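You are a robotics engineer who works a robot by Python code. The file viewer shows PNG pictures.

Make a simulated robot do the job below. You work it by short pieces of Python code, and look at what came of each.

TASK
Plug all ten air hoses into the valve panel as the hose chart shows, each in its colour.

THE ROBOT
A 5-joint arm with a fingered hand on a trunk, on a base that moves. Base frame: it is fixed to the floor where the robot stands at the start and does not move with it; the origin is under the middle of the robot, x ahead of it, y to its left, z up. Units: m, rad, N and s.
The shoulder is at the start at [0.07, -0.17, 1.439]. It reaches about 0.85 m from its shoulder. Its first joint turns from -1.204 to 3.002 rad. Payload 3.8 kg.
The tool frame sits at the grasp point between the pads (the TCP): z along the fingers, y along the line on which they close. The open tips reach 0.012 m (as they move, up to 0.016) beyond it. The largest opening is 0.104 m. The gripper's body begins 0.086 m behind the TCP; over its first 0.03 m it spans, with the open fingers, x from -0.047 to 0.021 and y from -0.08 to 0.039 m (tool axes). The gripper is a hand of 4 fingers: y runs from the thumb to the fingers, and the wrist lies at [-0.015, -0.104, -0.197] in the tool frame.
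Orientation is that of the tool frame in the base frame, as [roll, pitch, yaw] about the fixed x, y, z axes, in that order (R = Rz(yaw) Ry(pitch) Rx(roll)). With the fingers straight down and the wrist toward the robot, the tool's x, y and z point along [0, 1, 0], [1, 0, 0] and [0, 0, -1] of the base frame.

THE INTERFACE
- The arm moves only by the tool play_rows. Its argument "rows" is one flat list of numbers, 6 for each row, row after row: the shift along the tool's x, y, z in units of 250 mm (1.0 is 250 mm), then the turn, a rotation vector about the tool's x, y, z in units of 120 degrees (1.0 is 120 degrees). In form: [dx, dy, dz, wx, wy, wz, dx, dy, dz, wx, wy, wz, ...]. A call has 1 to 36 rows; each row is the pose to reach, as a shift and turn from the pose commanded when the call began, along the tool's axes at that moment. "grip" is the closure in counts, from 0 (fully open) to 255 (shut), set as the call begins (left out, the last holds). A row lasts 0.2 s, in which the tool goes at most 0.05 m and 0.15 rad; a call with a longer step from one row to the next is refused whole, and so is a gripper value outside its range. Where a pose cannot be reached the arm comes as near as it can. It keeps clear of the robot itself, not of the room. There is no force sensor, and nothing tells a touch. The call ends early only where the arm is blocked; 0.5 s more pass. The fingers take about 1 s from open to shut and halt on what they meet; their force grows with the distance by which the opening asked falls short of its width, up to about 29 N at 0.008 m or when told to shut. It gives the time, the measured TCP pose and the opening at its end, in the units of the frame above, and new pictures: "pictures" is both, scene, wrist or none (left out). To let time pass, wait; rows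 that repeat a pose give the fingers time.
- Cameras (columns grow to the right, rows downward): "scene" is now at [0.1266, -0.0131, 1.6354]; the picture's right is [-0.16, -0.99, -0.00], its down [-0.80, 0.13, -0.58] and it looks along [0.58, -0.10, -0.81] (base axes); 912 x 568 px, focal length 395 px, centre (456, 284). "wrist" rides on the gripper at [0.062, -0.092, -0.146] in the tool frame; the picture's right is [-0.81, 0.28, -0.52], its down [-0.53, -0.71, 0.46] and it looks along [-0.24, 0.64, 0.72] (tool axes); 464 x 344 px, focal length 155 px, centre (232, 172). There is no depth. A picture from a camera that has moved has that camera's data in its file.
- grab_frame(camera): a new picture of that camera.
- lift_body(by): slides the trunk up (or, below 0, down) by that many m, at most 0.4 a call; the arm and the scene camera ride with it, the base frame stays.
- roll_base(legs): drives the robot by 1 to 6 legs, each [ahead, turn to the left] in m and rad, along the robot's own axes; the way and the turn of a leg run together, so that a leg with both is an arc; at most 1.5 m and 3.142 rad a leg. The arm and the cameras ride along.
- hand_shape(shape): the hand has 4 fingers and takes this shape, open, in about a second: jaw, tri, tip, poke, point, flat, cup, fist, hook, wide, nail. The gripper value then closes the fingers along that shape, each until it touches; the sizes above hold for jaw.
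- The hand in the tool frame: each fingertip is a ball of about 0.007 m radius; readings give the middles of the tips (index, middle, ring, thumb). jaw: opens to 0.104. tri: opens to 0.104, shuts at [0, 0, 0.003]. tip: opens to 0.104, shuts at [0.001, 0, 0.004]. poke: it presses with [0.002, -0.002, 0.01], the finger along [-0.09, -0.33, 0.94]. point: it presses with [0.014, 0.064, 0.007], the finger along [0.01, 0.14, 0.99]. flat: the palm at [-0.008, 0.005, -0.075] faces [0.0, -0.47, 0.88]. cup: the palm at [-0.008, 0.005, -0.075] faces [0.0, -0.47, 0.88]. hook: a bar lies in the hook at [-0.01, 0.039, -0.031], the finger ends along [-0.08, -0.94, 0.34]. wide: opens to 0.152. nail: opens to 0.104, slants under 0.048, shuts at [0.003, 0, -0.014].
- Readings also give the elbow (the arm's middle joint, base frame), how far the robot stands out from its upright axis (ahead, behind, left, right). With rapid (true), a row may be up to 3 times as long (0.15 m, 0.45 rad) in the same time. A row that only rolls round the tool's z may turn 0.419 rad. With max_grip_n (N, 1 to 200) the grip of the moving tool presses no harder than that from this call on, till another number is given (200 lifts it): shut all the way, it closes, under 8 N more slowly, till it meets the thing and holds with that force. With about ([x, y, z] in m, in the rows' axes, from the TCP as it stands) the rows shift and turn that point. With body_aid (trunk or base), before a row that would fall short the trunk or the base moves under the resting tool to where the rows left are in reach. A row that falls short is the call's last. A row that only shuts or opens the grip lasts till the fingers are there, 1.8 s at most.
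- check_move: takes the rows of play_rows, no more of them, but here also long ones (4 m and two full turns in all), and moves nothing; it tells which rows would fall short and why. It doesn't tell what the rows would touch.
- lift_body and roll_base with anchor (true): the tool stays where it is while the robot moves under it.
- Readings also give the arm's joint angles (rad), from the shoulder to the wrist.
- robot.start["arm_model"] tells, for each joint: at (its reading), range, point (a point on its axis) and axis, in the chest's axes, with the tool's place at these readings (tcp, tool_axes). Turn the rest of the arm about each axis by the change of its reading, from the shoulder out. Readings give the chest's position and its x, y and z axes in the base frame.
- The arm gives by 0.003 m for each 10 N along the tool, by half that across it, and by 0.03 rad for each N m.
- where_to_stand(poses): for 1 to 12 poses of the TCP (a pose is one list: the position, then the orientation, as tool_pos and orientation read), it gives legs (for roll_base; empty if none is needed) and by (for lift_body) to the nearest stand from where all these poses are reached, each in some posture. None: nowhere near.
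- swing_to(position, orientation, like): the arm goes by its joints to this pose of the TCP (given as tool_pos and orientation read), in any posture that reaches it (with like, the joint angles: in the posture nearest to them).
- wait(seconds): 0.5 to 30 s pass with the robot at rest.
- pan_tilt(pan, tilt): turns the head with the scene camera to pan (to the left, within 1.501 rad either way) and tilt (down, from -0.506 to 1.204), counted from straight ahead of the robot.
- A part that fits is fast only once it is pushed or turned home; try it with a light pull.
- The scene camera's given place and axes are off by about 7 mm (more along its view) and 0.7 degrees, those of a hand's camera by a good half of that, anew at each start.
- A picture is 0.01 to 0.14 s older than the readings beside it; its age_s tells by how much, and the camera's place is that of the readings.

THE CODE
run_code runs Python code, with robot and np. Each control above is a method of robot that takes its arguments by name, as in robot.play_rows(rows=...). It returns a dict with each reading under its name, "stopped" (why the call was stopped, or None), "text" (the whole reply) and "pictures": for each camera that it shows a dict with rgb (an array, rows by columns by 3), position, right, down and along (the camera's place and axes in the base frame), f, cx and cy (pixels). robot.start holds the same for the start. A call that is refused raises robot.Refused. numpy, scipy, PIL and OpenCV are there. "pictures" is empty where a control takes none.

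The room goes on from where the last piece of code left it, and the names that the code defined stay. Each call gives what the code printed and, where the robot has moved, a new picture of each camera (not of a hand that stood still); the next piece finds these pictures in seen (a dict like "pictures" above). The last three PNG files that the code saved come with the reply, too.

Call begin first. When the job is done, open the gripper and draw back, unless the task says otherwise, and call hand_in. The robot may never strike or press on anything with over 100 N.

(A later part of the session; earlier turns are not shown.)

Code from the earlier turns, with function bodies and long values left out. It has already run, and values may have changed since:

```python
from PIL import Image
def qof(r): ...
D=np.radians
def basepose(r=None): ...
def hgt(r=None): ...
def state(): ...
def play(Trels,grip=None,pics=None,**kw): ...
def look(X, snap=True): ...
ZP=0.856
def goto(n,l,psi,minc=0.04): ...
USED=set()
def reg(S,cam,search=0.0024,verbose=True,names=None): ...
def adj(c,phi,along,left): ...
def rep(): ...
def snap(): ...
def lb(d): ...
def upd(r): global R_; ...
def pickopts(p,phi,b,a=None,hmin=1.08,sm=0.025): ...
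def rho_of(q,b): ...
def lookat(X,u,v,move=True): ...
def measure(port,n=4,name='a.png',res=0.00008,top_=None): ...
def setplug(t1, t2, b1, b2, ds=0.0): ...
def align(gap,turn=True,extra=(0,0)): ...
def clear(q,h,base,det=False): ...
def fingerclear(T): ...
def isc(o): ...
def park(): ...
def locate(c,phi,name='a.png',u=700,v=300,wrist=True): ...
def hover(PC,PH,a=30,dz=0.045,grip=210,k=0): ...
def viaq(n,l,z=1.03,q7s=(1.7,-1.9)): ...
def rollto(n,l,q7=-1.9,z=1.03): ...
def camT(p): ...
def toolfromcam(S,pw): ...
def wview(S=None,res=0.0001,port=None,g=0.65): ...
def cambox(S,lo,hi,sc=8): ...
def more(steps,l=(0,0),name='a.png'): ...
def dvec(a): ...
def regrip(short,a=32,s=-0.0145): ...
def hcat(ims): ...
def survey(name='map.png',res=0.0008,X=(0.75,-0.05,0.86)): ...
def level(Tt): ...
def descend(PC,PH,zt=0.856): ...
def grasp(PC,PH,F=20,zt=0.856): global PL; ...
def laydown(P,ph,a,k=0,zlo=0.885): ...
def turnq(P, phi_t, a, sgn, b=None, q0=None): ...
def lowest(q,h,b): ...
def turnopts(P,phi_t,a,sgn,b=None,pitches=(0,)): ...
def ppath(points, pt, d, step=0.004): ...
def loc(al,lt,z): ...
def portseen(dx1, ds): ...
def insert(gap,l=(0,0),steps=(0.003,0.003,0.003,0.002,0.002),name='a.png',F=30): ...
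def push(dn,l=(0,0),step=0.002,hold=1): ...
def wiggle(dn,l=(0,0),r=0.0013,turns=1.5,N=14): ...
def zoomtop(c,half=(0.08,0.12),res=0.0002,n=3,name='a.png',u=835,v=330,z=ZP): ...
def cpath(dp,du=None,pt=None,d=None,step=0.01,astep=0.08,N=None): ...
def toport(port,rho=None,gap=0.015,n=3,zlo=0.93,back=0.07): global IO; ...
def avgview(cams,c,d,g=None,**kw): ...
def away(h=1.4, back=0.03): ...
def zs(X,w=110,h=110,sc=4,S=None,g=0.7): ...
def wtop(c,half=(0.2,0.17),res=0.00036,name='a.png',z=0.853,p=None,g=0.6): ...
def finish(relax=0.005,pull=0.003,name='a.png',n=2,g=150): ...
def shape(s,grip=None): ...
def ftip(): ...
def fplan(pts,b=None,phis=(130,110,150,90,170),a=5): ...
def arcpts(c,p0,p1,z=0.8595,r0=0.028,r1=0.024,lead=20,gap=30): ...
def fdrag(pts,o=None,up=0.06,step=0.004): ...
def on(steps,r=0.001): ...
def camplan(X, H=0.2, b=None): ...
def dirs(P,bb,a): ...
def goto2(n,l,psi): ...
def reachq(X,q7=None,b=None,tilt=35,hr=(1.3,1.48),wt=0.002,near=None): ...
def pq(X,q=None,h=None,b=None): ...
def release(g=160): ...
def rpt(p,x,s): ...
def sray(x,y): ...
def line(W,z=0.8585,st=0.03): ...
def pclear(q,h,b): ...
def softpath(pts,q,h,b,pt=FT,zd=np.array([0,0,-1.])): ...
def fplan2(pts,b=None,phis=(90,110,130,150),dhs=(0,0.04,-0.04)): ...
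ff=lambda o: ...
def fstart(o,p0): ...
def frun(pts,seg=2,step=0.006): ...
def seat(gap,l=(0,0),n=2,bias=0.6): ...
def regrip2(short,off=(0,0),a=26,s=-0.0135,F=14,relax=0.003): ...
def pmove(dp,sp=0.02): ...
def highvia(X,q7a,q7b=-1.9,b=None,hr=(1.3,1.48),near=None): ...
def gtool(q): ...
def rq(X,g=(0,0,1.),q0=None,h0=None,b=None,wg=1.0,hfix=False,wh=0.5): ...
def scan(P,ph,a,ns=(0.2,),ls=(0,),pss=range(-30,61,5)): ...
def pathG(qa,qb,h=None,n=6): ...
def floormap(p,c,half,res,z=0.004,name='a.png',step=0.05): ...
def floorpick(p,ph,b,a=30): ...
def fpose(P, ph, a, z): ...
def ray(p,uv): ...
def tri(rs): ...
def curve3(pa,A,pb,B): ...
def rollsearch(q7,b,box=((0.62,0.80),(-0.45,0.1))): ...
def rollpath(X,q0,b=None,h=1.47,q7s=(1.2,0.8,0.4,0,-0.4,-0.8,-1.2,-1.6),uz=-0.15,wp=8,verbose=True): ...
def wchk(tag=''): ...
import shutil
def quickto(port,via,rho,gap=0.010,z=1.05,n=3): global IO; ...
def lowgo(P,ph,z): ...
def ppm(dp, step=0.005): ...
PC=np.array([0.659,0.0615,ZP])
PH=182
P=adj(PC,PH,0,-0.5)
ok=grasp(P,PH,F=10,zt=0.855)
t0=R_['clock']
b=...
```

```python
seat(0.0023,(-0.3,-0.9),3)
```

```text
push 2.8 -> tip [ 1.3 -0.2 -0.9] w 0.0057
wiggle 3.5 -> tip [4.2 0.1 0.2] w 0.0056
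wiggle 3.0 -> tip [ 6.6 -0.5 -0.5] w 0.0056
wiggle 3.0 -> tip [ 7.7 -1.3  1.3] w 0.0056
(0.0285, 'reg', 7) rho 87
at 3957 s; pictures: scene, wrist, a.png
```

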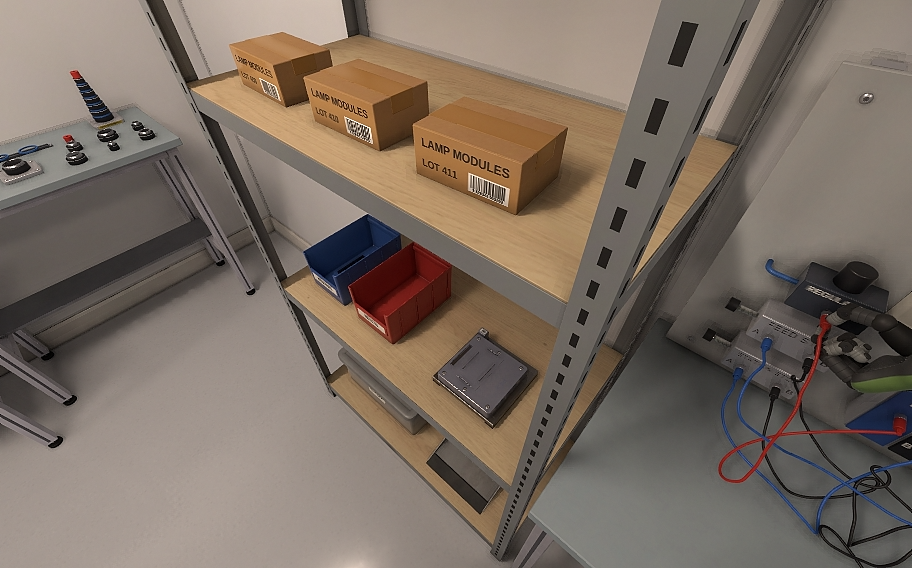

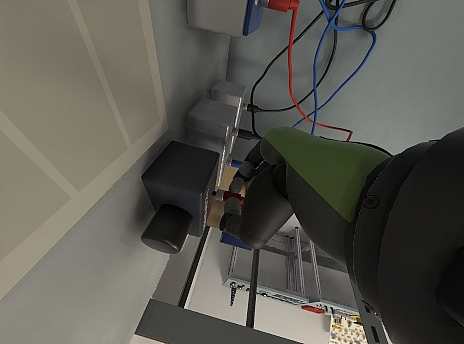

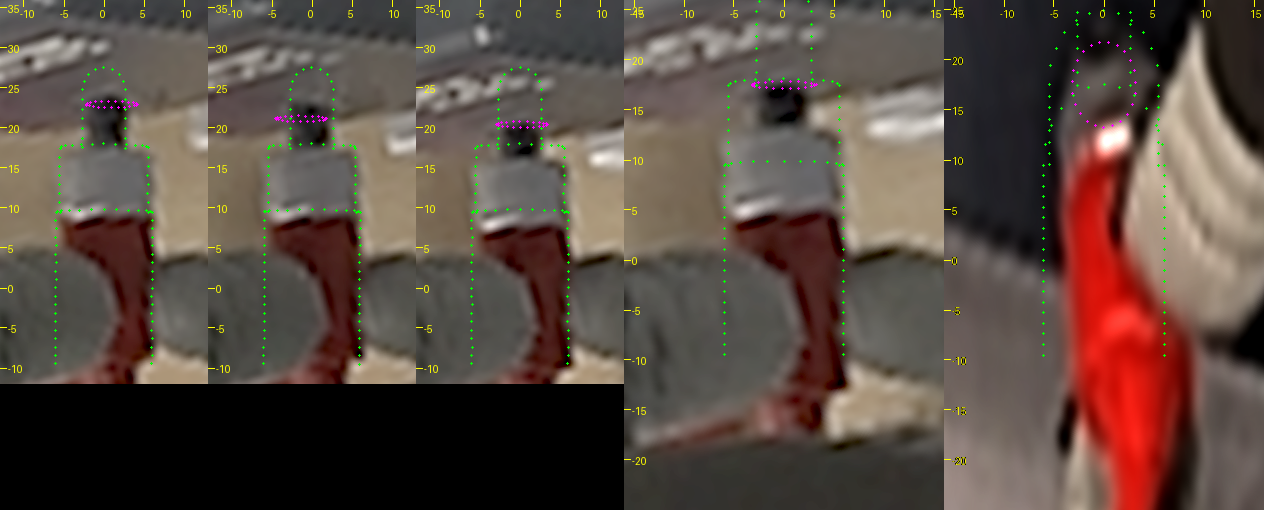

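```python
play([np.eye(4)],grip=255,max_grip_n=20);on([(2.5,(-0.6,-1.6)),(3,(0,0)),(2.5,(0,0))])
```

```text
wiggle 2.5 -> tip [ 8.3  1.2 -0.4] w 0.0054
wiggle 3.0 -> tip [12.6  0.4  0.6] w 0.0046
wiggle 2.5 -> tip [12.7  1.4  0.1] w 0.0054
(0.0218, 'reg', 7) rho 83
at 3971 s; pictures: scene, wrist, a.png
```

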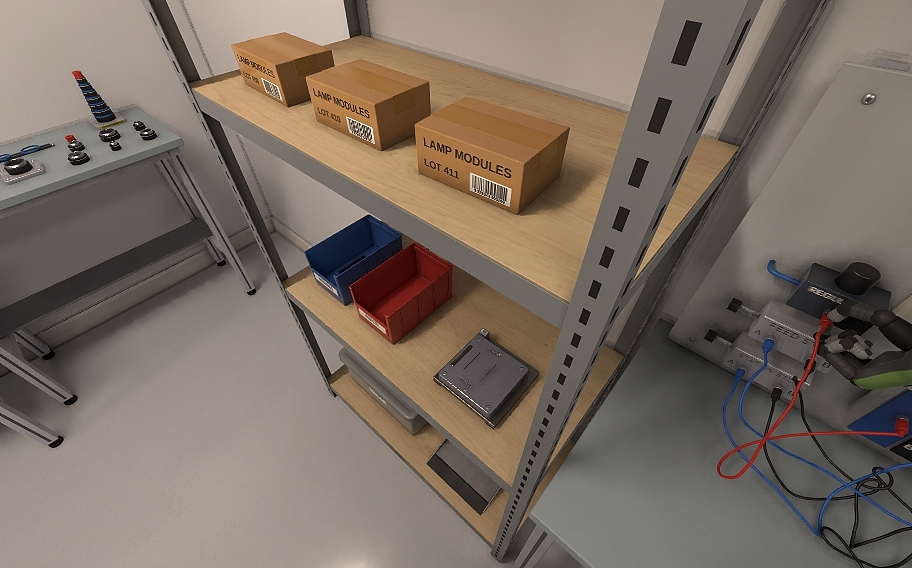

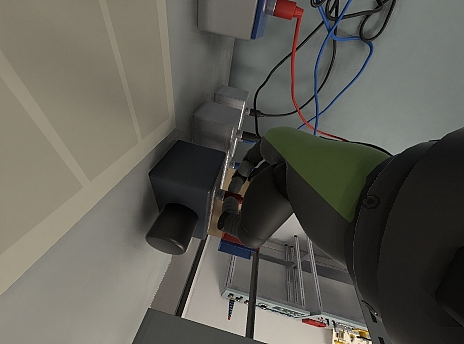

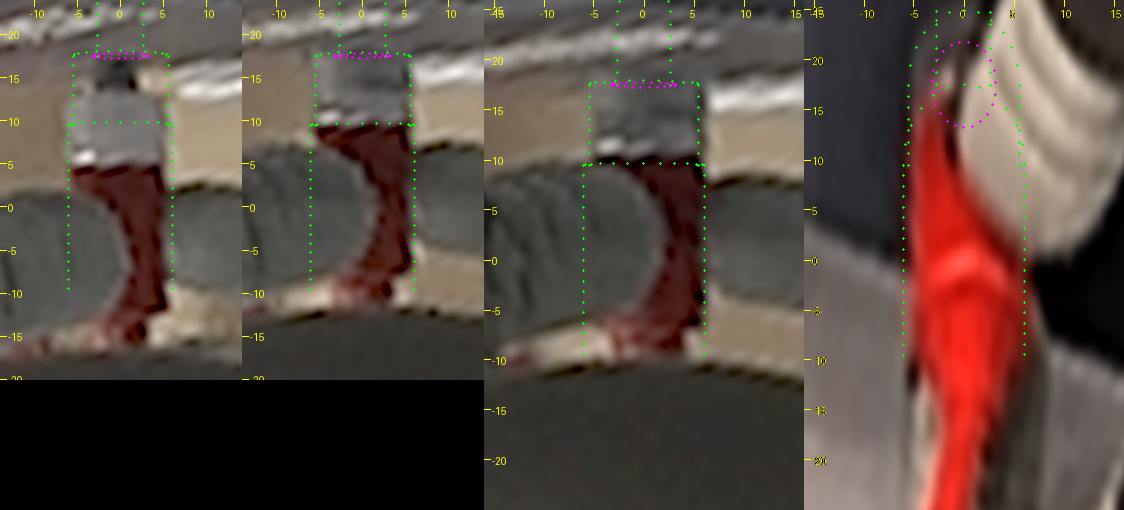

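```python
finish(0.005,g=170)
```

```text
push -5.0 -> tip [12.5  1.1 -0.2] w 0.0048
push -3.0 -> tip [12.7 -0.  -1.3] w 0.004
push -1.0 -> tip [11.6 -0.1  0.1] w 0.004
push 2.1 -> tip [11.5  0.4 -0.2] w 0.0039
base retreat
at 3981 s; pictures: scene, wrist, a.png
```

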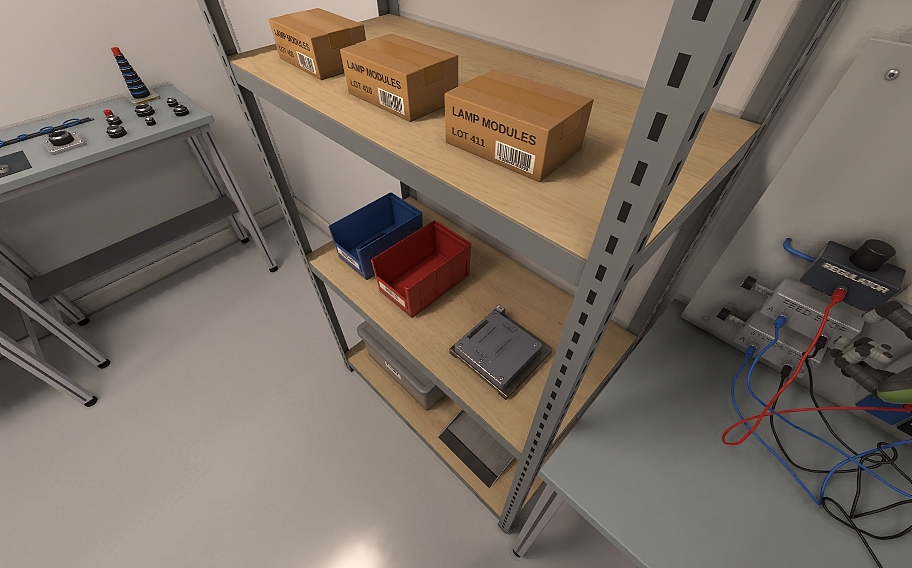

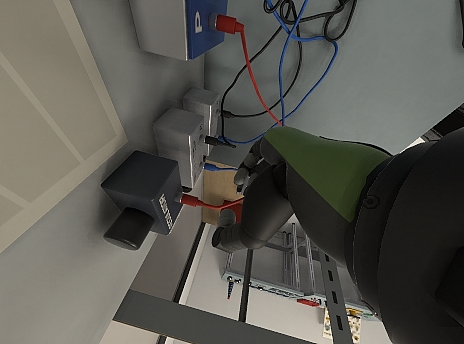

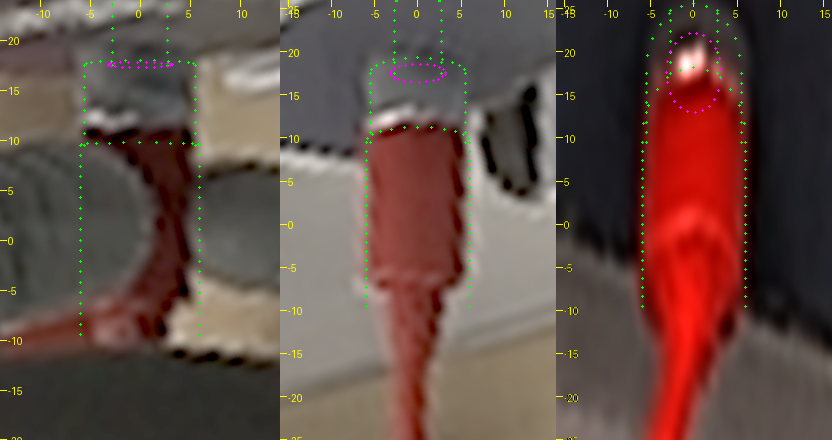

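```python
pmove([-0.03,-0.01,0.015]);play([np.eye(4)],grip=210);rollto(0.72,0.03,q7=1.4,z=1.12);park();goto2(0.20,-0.15,30)
lookat((0.76,-0.05,ZP),500,330);S=snap();ps=reg(S,'scene',verbose=False);wtop((0.74,-0.08),(0.2,0.2),0.0004,'b.png',z=ZP,p=ps)
```

```text
via [-1.05  1.8   1.9  -0.2   0.  ] h 1.47 [0.7121 0.0408 1.0487] tilt 29
t=4010 base n 0.191 l -0.149 psi 25.9 h 1.423 q [-0.698  1.285  2.086 -0.284  1.389] tcp [ 0.6923 -0.2619  1.0339] w 0.0186 out [0.45, 0.272, 0.309, 0.57]
t=4011 base n 0.193 l -0.147 psi 30.1 h 1.422 q [-0.7    1.288  2.087 -0.286  1.391] tcp [ 0.7    -0.2228  1.0333] w 0.0186 out [0.451, 0.272, 0.309, 0.569]
at 4012 s; pictures: scene, wrist, b.png
```

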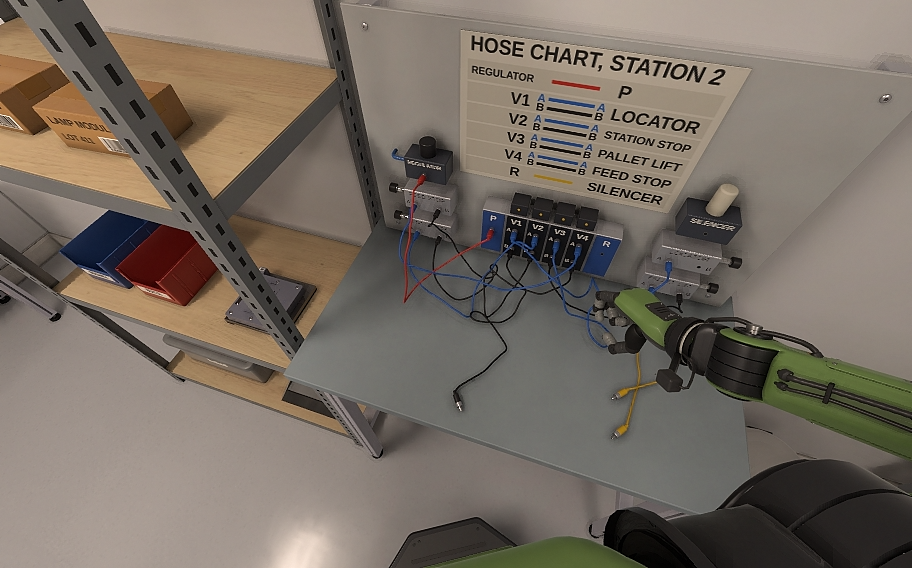

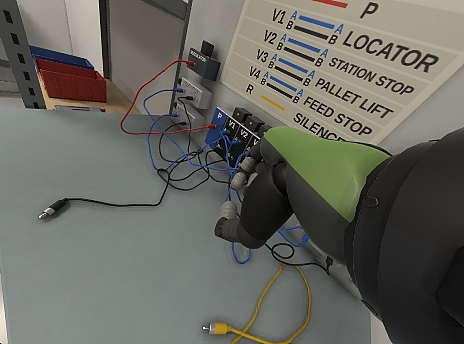

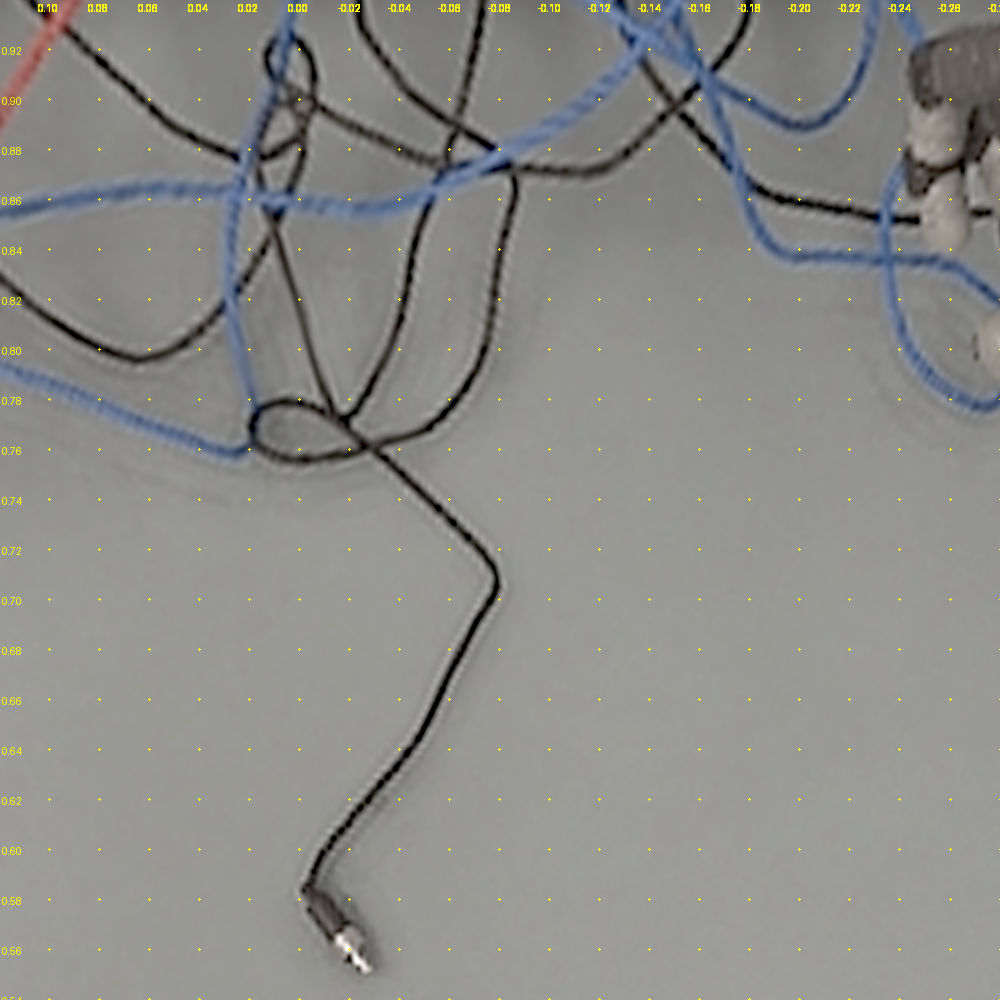

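```python
import inspect
state()
b=basepose()
scan((0.572,-0.014),217,30,ns=(b[0],),ls=(b[1],),pss=range(20,91,5))
```

```text
t=4012 base n 0.190 l -0.149 psi 30.1 h 1.421 q [-0.7    1.286  2.087 -0.284  1.389] tcp [ 0.6998 -0.2246  1.0338] w 0.0186 out [0.449, 0.272, 0.309, 0.57]
n 0.19 l -0.15 [(55, 0.28, 0.085), (60, 0.14, 0.116)]
at 4012 s; pictures: none, as the robot has not moved
```

```python
b=basepose();goto(b[0],b[1],56.5,minc=0.03)
S,ps=survey('map.png',X=(0.68,-0.1,0.86))
locate((0.572,-0.014),217,wrist=False);
```

```text
t=4014 base n 0.190 l -0.150 psi 56.9 h 1.421 q [-0.7    1.286  2.087 -0.286  1.389] tcp [0.6776 0.0129 1.0338] w 0.0186 out [0.449, 0.272, 0.309, 0.571]
at 4017 s; pictures: scene, wrist, map.png, a.png
```

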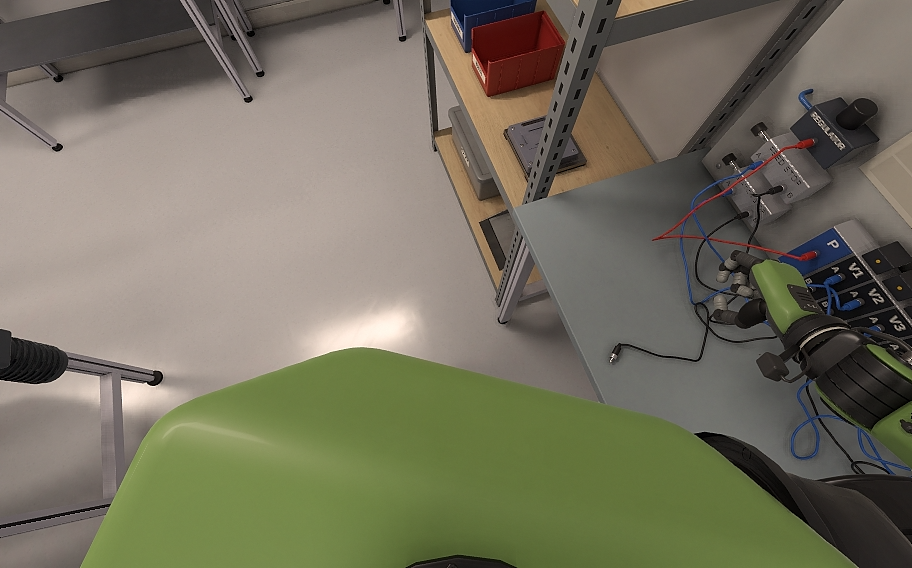

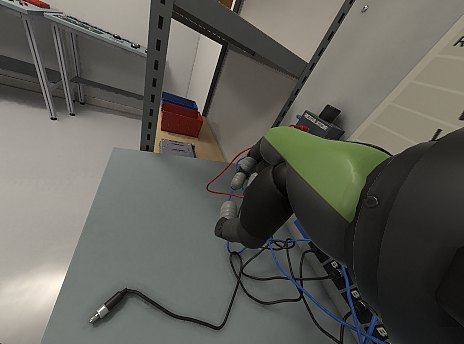

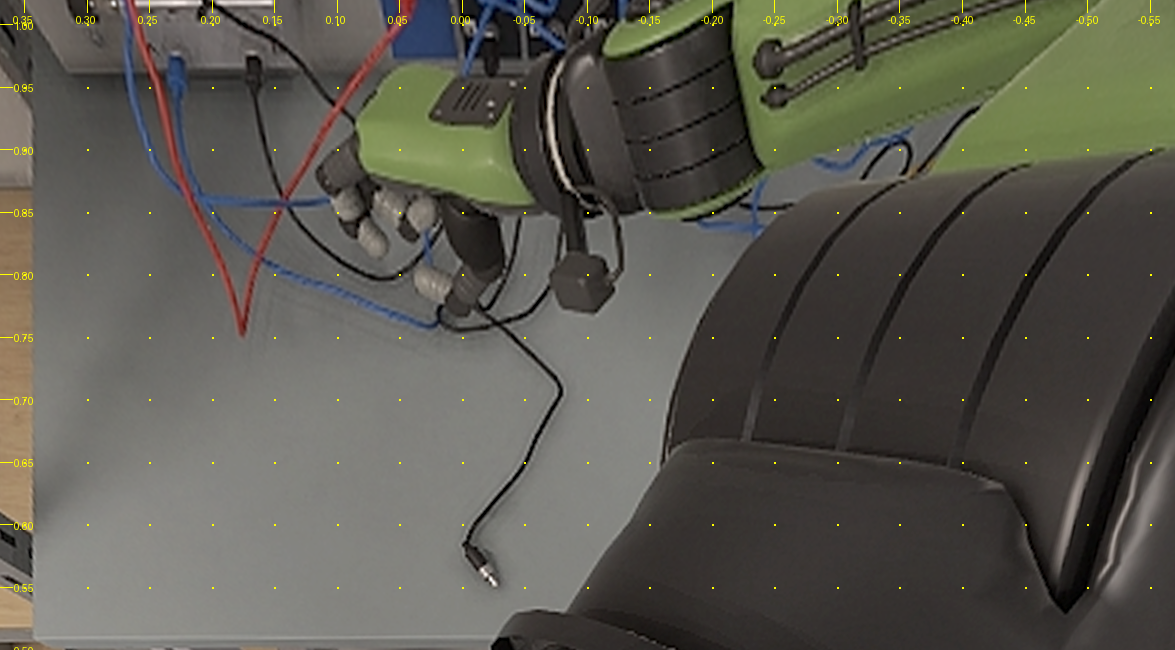

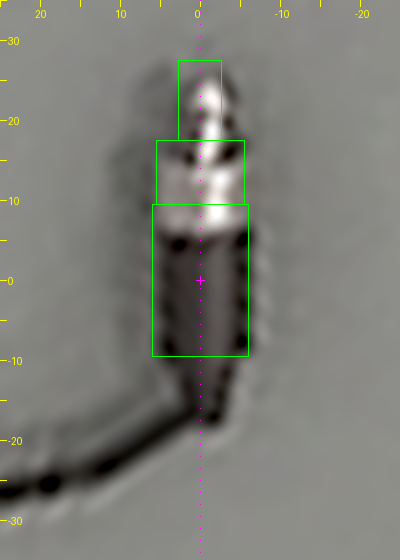

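```python
PH=217;PC=adj((0.572,-0.014),217,-3,-1)
hover(PC,PH,30,0.045);rep();locate(PC,PH);
```

```text
q=[-0.91  2.24  1.92  0.76  1.49] h=1.145 c=0.044 m=0.245 s=0.1
G [ 0.5755 -0.0111  0.9036] phi -143.2 pitch 0.1 ytilt -0.1 h 1.190 w 0.0186 tips [ 0.0034  0.0167 -0.0133  0.0027 -0.0176 -0.0148] tipz [0.9029 0.9039]
at 4025 s; pictures: scene, wrist, a.png
```

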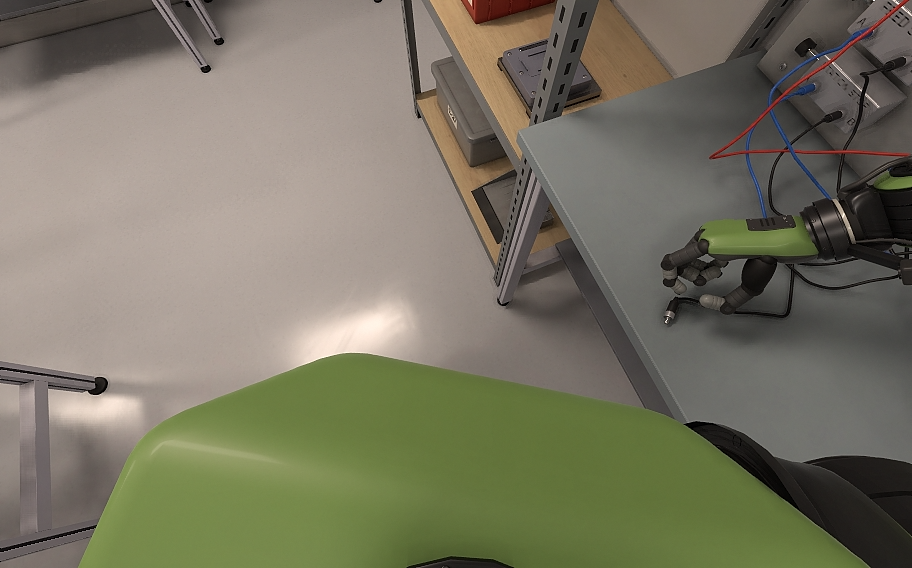

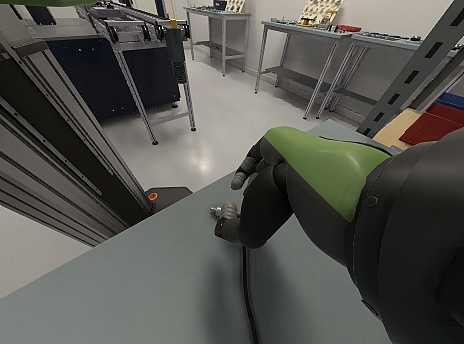

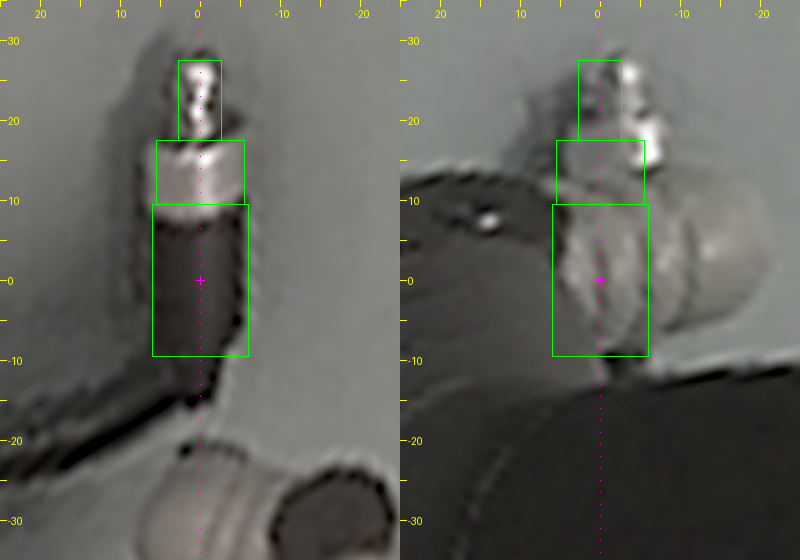

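```python
PC2=adj(PC,PH,-1.5,-0.8);PH=216
ok=grasp(PC2,PH,F=10,zt=0.855);print(ok,R_['width'])
```

```text
G [ 0.5718 -0.0094  0.8573] phi -144.1 pitch 0.1 ytilt -0.0 h 1.139 w 0.0182 tips [ 0.0027  0.0147 -0.0149  0.0038 -0.0168 -0.0155] tipz [0.8576 0.8587]
G [ 0.5717 -0.0091  0.8578] phi -144.1 pitch 0.1 ytilt 0.1 h 1.139 w 0.0115 tips [ 0.0026  0.0103 -0.0136  0.004  -0.0135 -0.0155] tipz [0.857  0.8593]
G [ 0.5735 -0.01    0.886 ] phi -144.2 pitch -0.1 ytilt -0.1 h 1.172 w 0.0075 tips [ 0.0039  0.0102 -0.0128  0.0035 -0.0118 -0.0141] tipz [0.8851 0.8861]
True 0.0075
at 4031 s; pictures: scene, wrist, a.png
```

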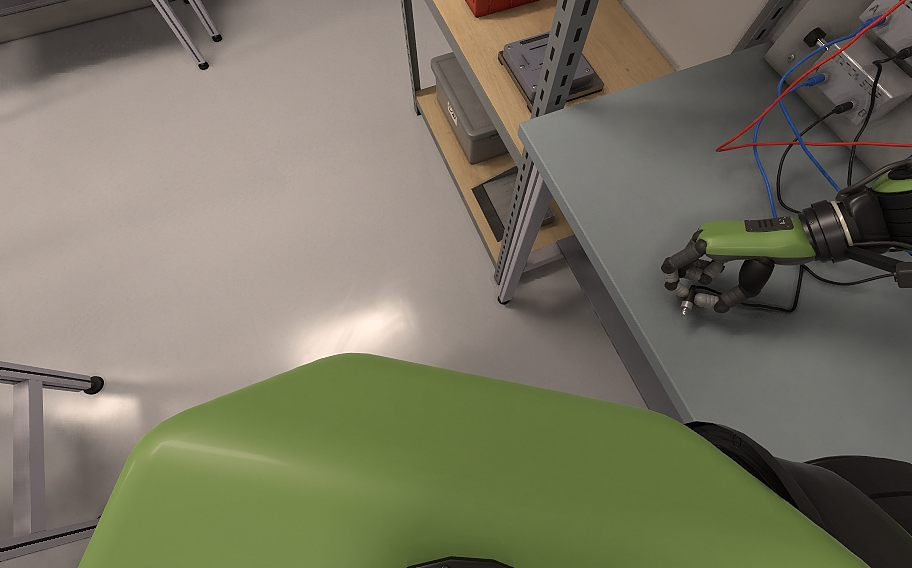

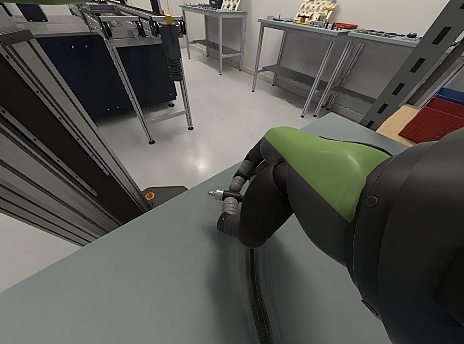

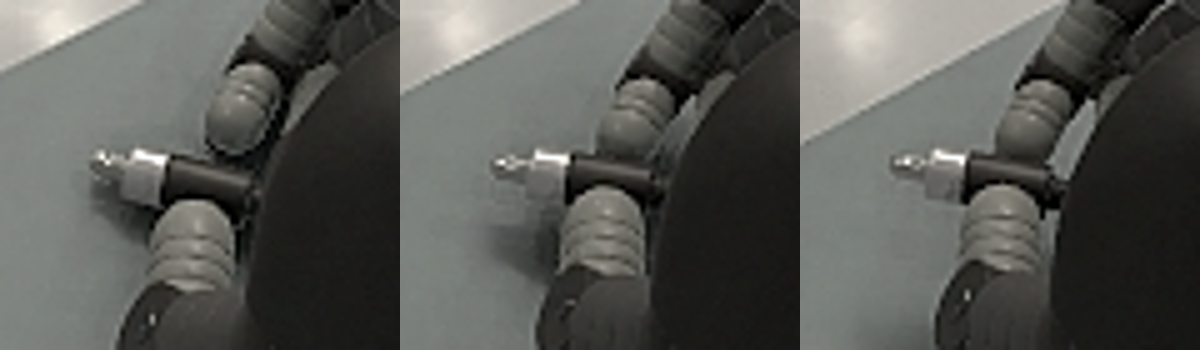

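```python
lb(0.09);wchk('lift');b=basepose();goto(b[0],b[1],32,minc=0.03);wchk('turned')
look((0.78,-0.15,0.9))
```

```text
lift w 0.0071 [ 0.572 -0.01   0.975] [ 0.0032  0.0102 -0.0134  0.0039 -0.012  -0.0154]
t=4034 base n 0.192 l -0.150 psi 30.6 h 1.262 q [-0.897  2.236  1.939  0.744  1.506] tcp [ 0.5908 -0.1914  0.9623] w 0.0071 out [0.445, 0.272, 0.309, 0.512]
turned w 0.0071 [ 0.595 -0.192  0.976] [ 0.0032  0.0102 -0.0134  0.0039 -0.012  -0.0154]
at 4036 s; pictures: scene, wrist
```

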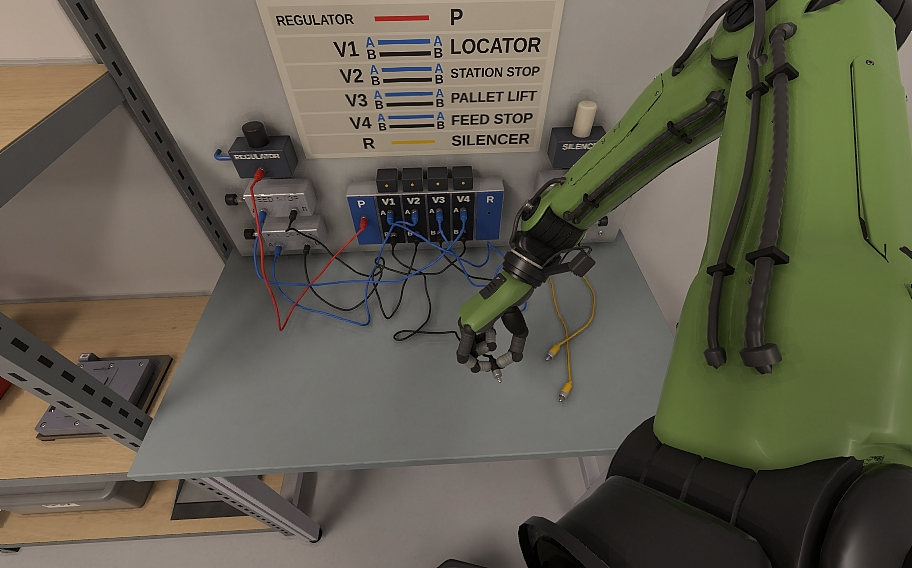

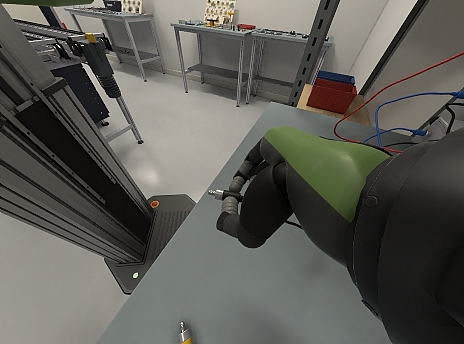

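```python
quickto('LB',(0.78,-0.31),85,gap=0.010,z=1.05)
```

```text
via [-1.05  2.    1.7   0.1   0.  ] h 1.44 [ 0.7864 -0.3083  1.05  ] tilt 27
via w 0.0059 [ 0.752 -0.313  1.038] [ 0.004   0.0086 -0.0127  0.0032 -0.0124 -0.0145]
rolled w 0.0059 [ 0.801 -0.279  1.065] [ 0.004   0.0086 -0.0127  0.0032 -0.0124 -0.0145]
rho=85 q=[-0.74  1.75  1.07  0.93 -1.84] h=1.241 c=0.031 fc=0.037 vis=9.822 m=0.417 s=0.08
rho 95
tip gap 7.5 mm; port at x1 0.9 x2 2.2; dir [ 1.      0.0036 -0.0012] e [-0.4403 -0.8978] [-0.812   0.5836] reg shift [0.7 0.9 0.3] w 0.0058
(0.0512, 'rcyl', 7) [-0.642  1.623  1.096  1.005 -1.852]
at 4060 s; pictures: scene, wrist, a.png
```

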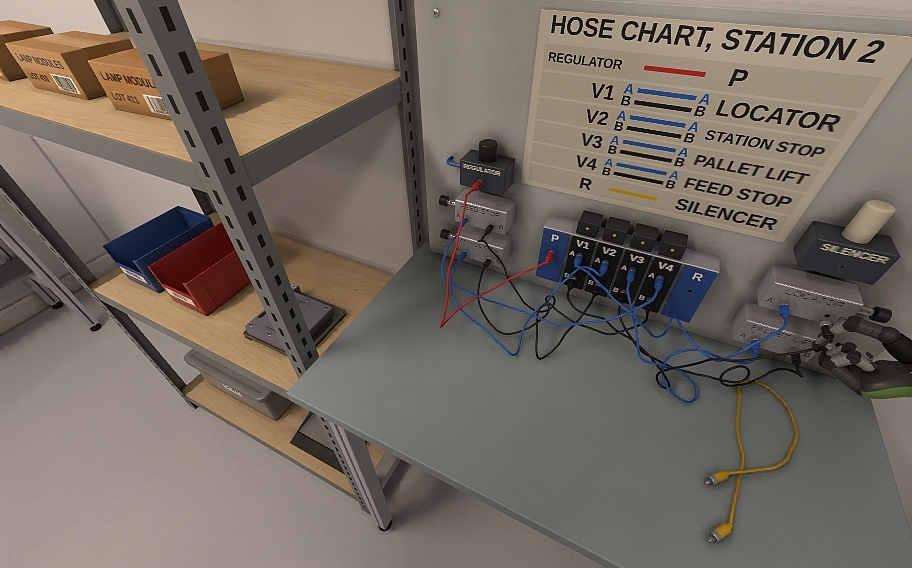

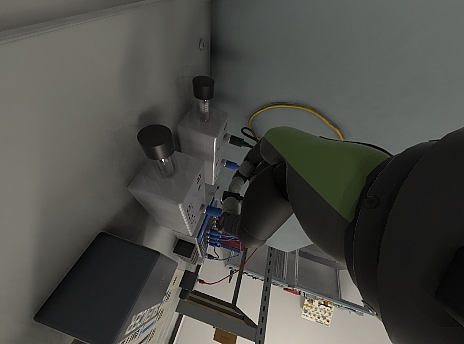

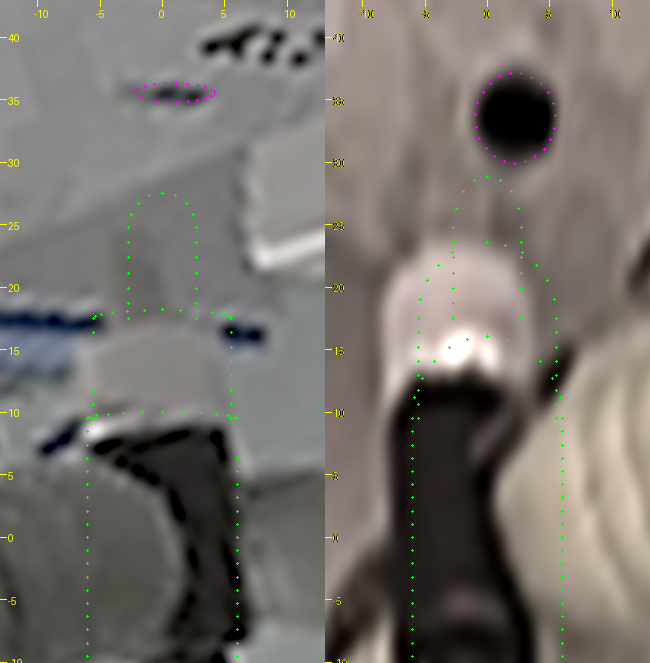

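```python
im=np.array(Image.open('a.png').convert('L')).astype(float)
def stretch(a,lo,hi): return np.clip((a-lo)/(hi-lo)*255,0,255).astype(np.uint8)
A=im[:, :325];B=im[:,325:]
m=np.median(A[200:300,100:230]);m2=np.median(B[150:240,100:230]);print(m,m2)
Image.fromarray(np.hstack([stretch(A,m-18,m+18),stretch(B,m2-35,m2+35)])).save('b.png')
```

```text
118.0 122.0
at 4060 s; pictures: b.png
```

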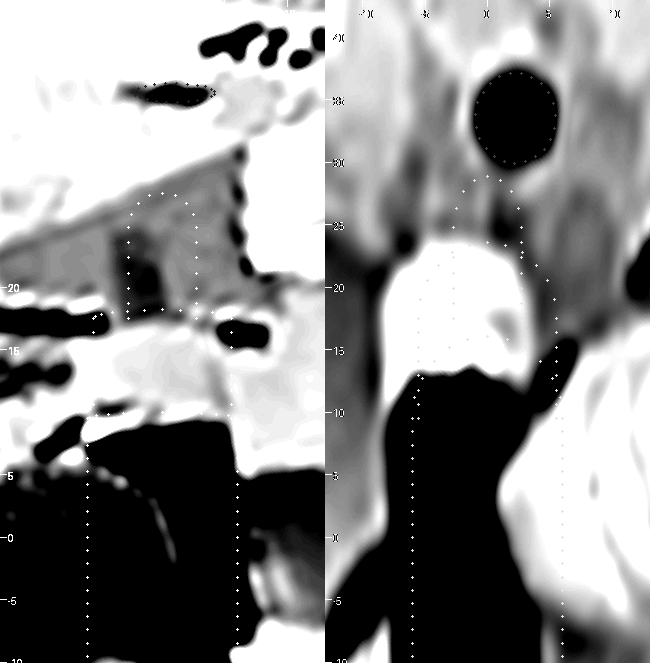

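```python
setplug(-1.3,-2.7,-0.3,-1.9,-1.3);portseen(-0.3,0);align(0.003);play([np.eye(4)],grip=255,max_grip_n=14);measure('LB',2);
```

```text
plug in hand [ 0.0019 -0.0017 -0.0101] a 27.9 b -1.0
move [ 5.8 -5.6  0.6]
tip gap 4.0 mm; port at x1 0.2 x2 -0.2; dir [ 1.     -0.0031 -0.0023] e [-0.3946 -0.9188] [-0.8141  0.5807] reg shift [0.4 0.3 1.6] w 0.0056
at 4064 s; pictures: scene, wrist, a.png
```

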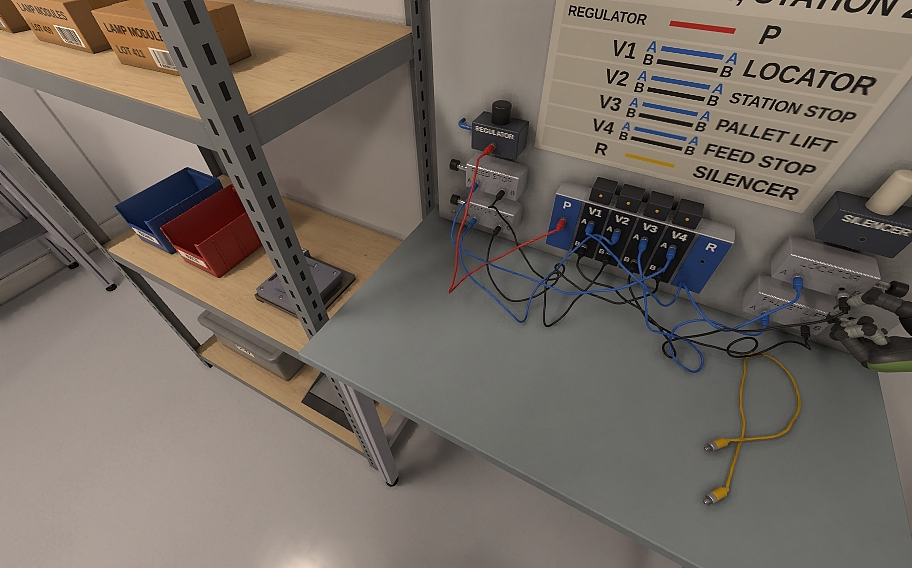

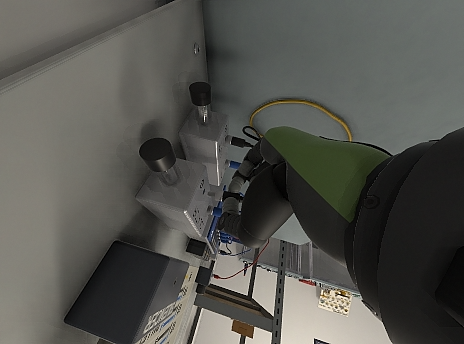

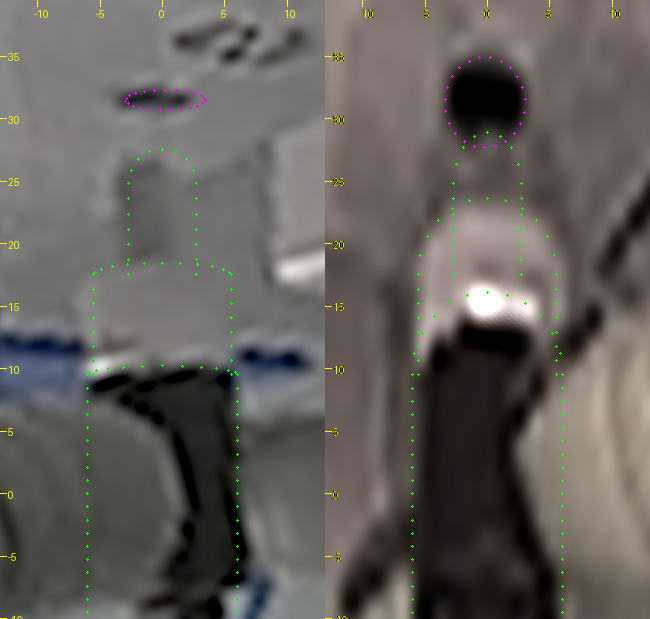

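```python
seat(0.0042,(0.1,-0.2),3);print(R_['width'])
```

```text
push 4.7 -> tip [ 0.4 -1.2 -1.9] w 0.0056
wiggle 3.5 -> tip [ 4.5 -0.6 -0.8] w 0.0057
wiggle 3.0 -> tip [ 5.2 -2.  -1. ] w 0.0051
wiggle 3.0 -> tip [ 6.9 -2.7 -0.3] w 0.0054
(0.0416, 'rcyl', 7) rho 91
0.0054
at 4078 s; pictures: scene, wrist, a.png
```

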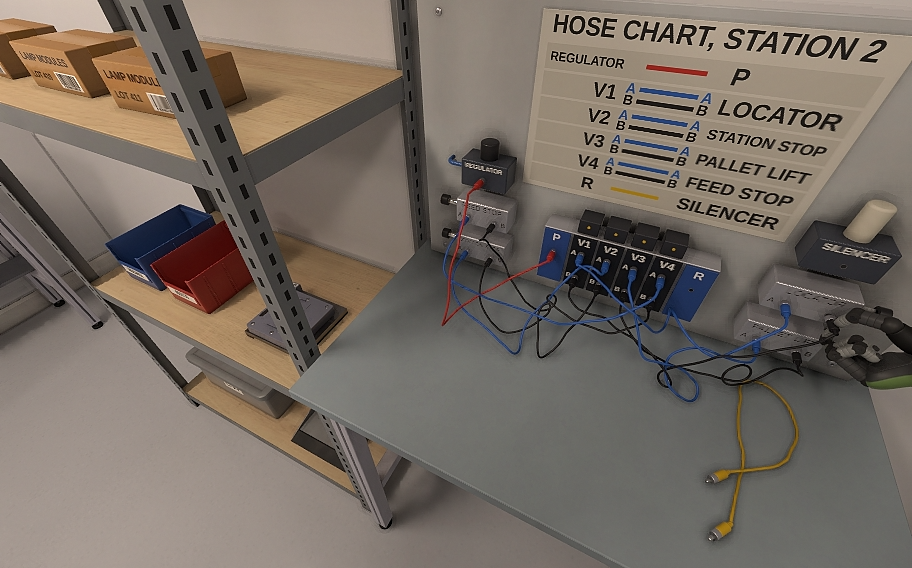

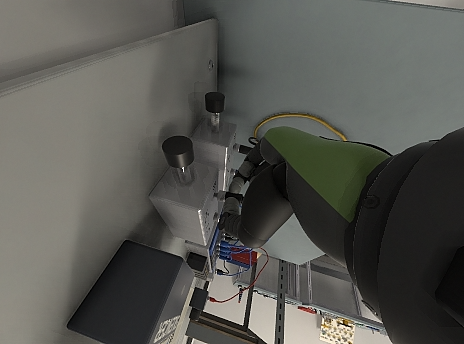

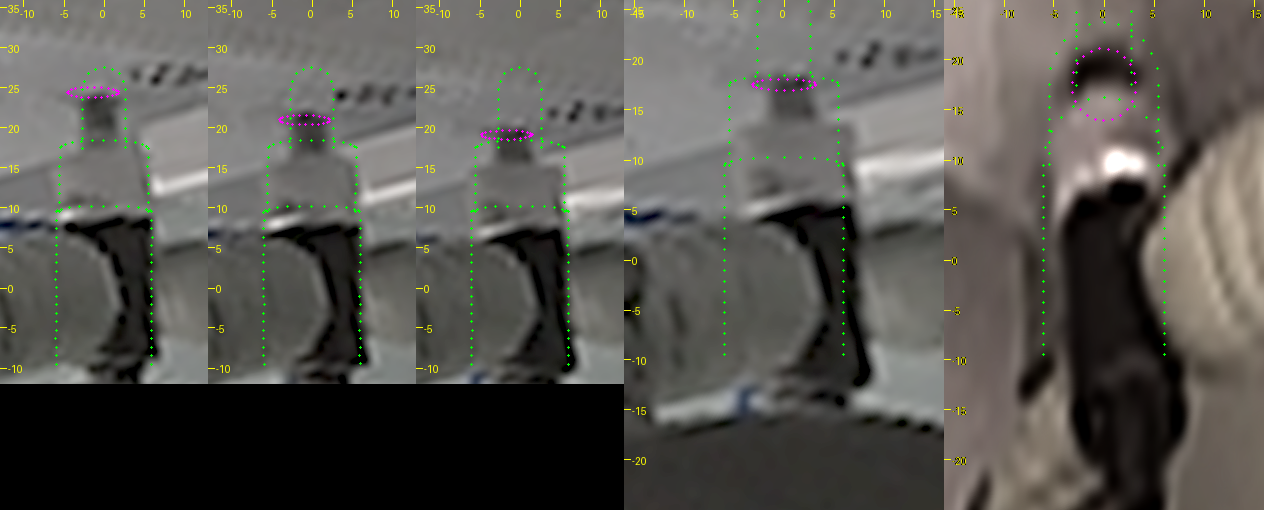

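```python
play([np.eye(4)],grip=255,max_grip_n=20);on([(3,(-1.2,-1.2)),(3,(0,0)),(2.5,(0,0))]);print(R_['width'])
```

```text
wiggle 3.0 -> tip [ 8.8 -0.9  0.7] w 0.0052
wiggle 3.0 -> tip [12.  -1.8  1.1] w 0.0041
wiggle 2.5 -> tip [12.7  0.8  0.1] w 0.0051
(0.0332, 'rcyl', 7) rho 87
0.0051
at 4091 s; pictures: scene, wrist, a.png
```

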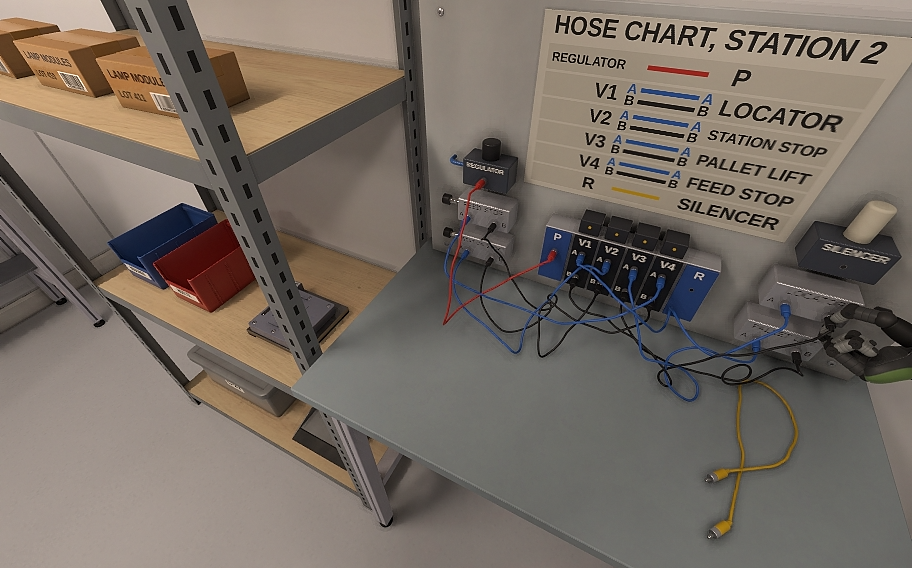

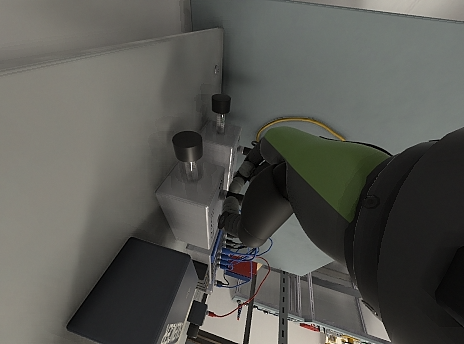

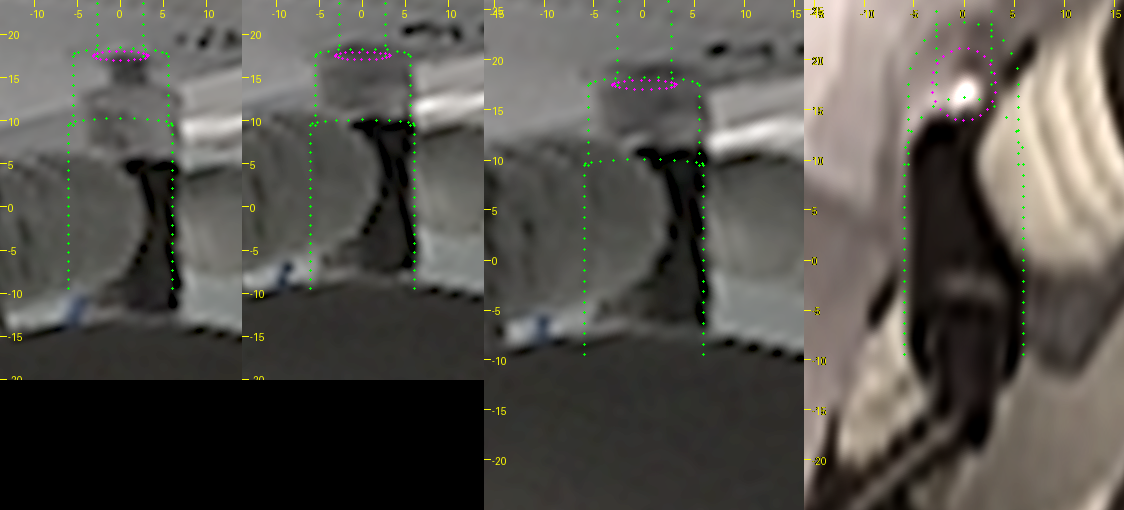

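```python
finish(0.004,g=170);print(USED)
```

```text
push -4.0 -> tip [12.6  0.6 -0.1] w 0.0049
push -3.0 -> tip [11.2 -1.4 -0.3] w 0.005
push -1.0 -> tip [11.2 -1.5 -0.4] w 0.0042
push 2.1 -> tip [11.3 -1.1 -0.3] w 0.0051
{'FB', 'V3A', 'LA', 'V3B', 'V2A', 'REG', 'PA', 'V4B', 'V4A', 'V1B', 'V1A', 'PB', 'LB', 'SA', 'P', 'V2B', 'SB', 'FA'}
at 4102 s; pictures: scene, wrist, a.png
```

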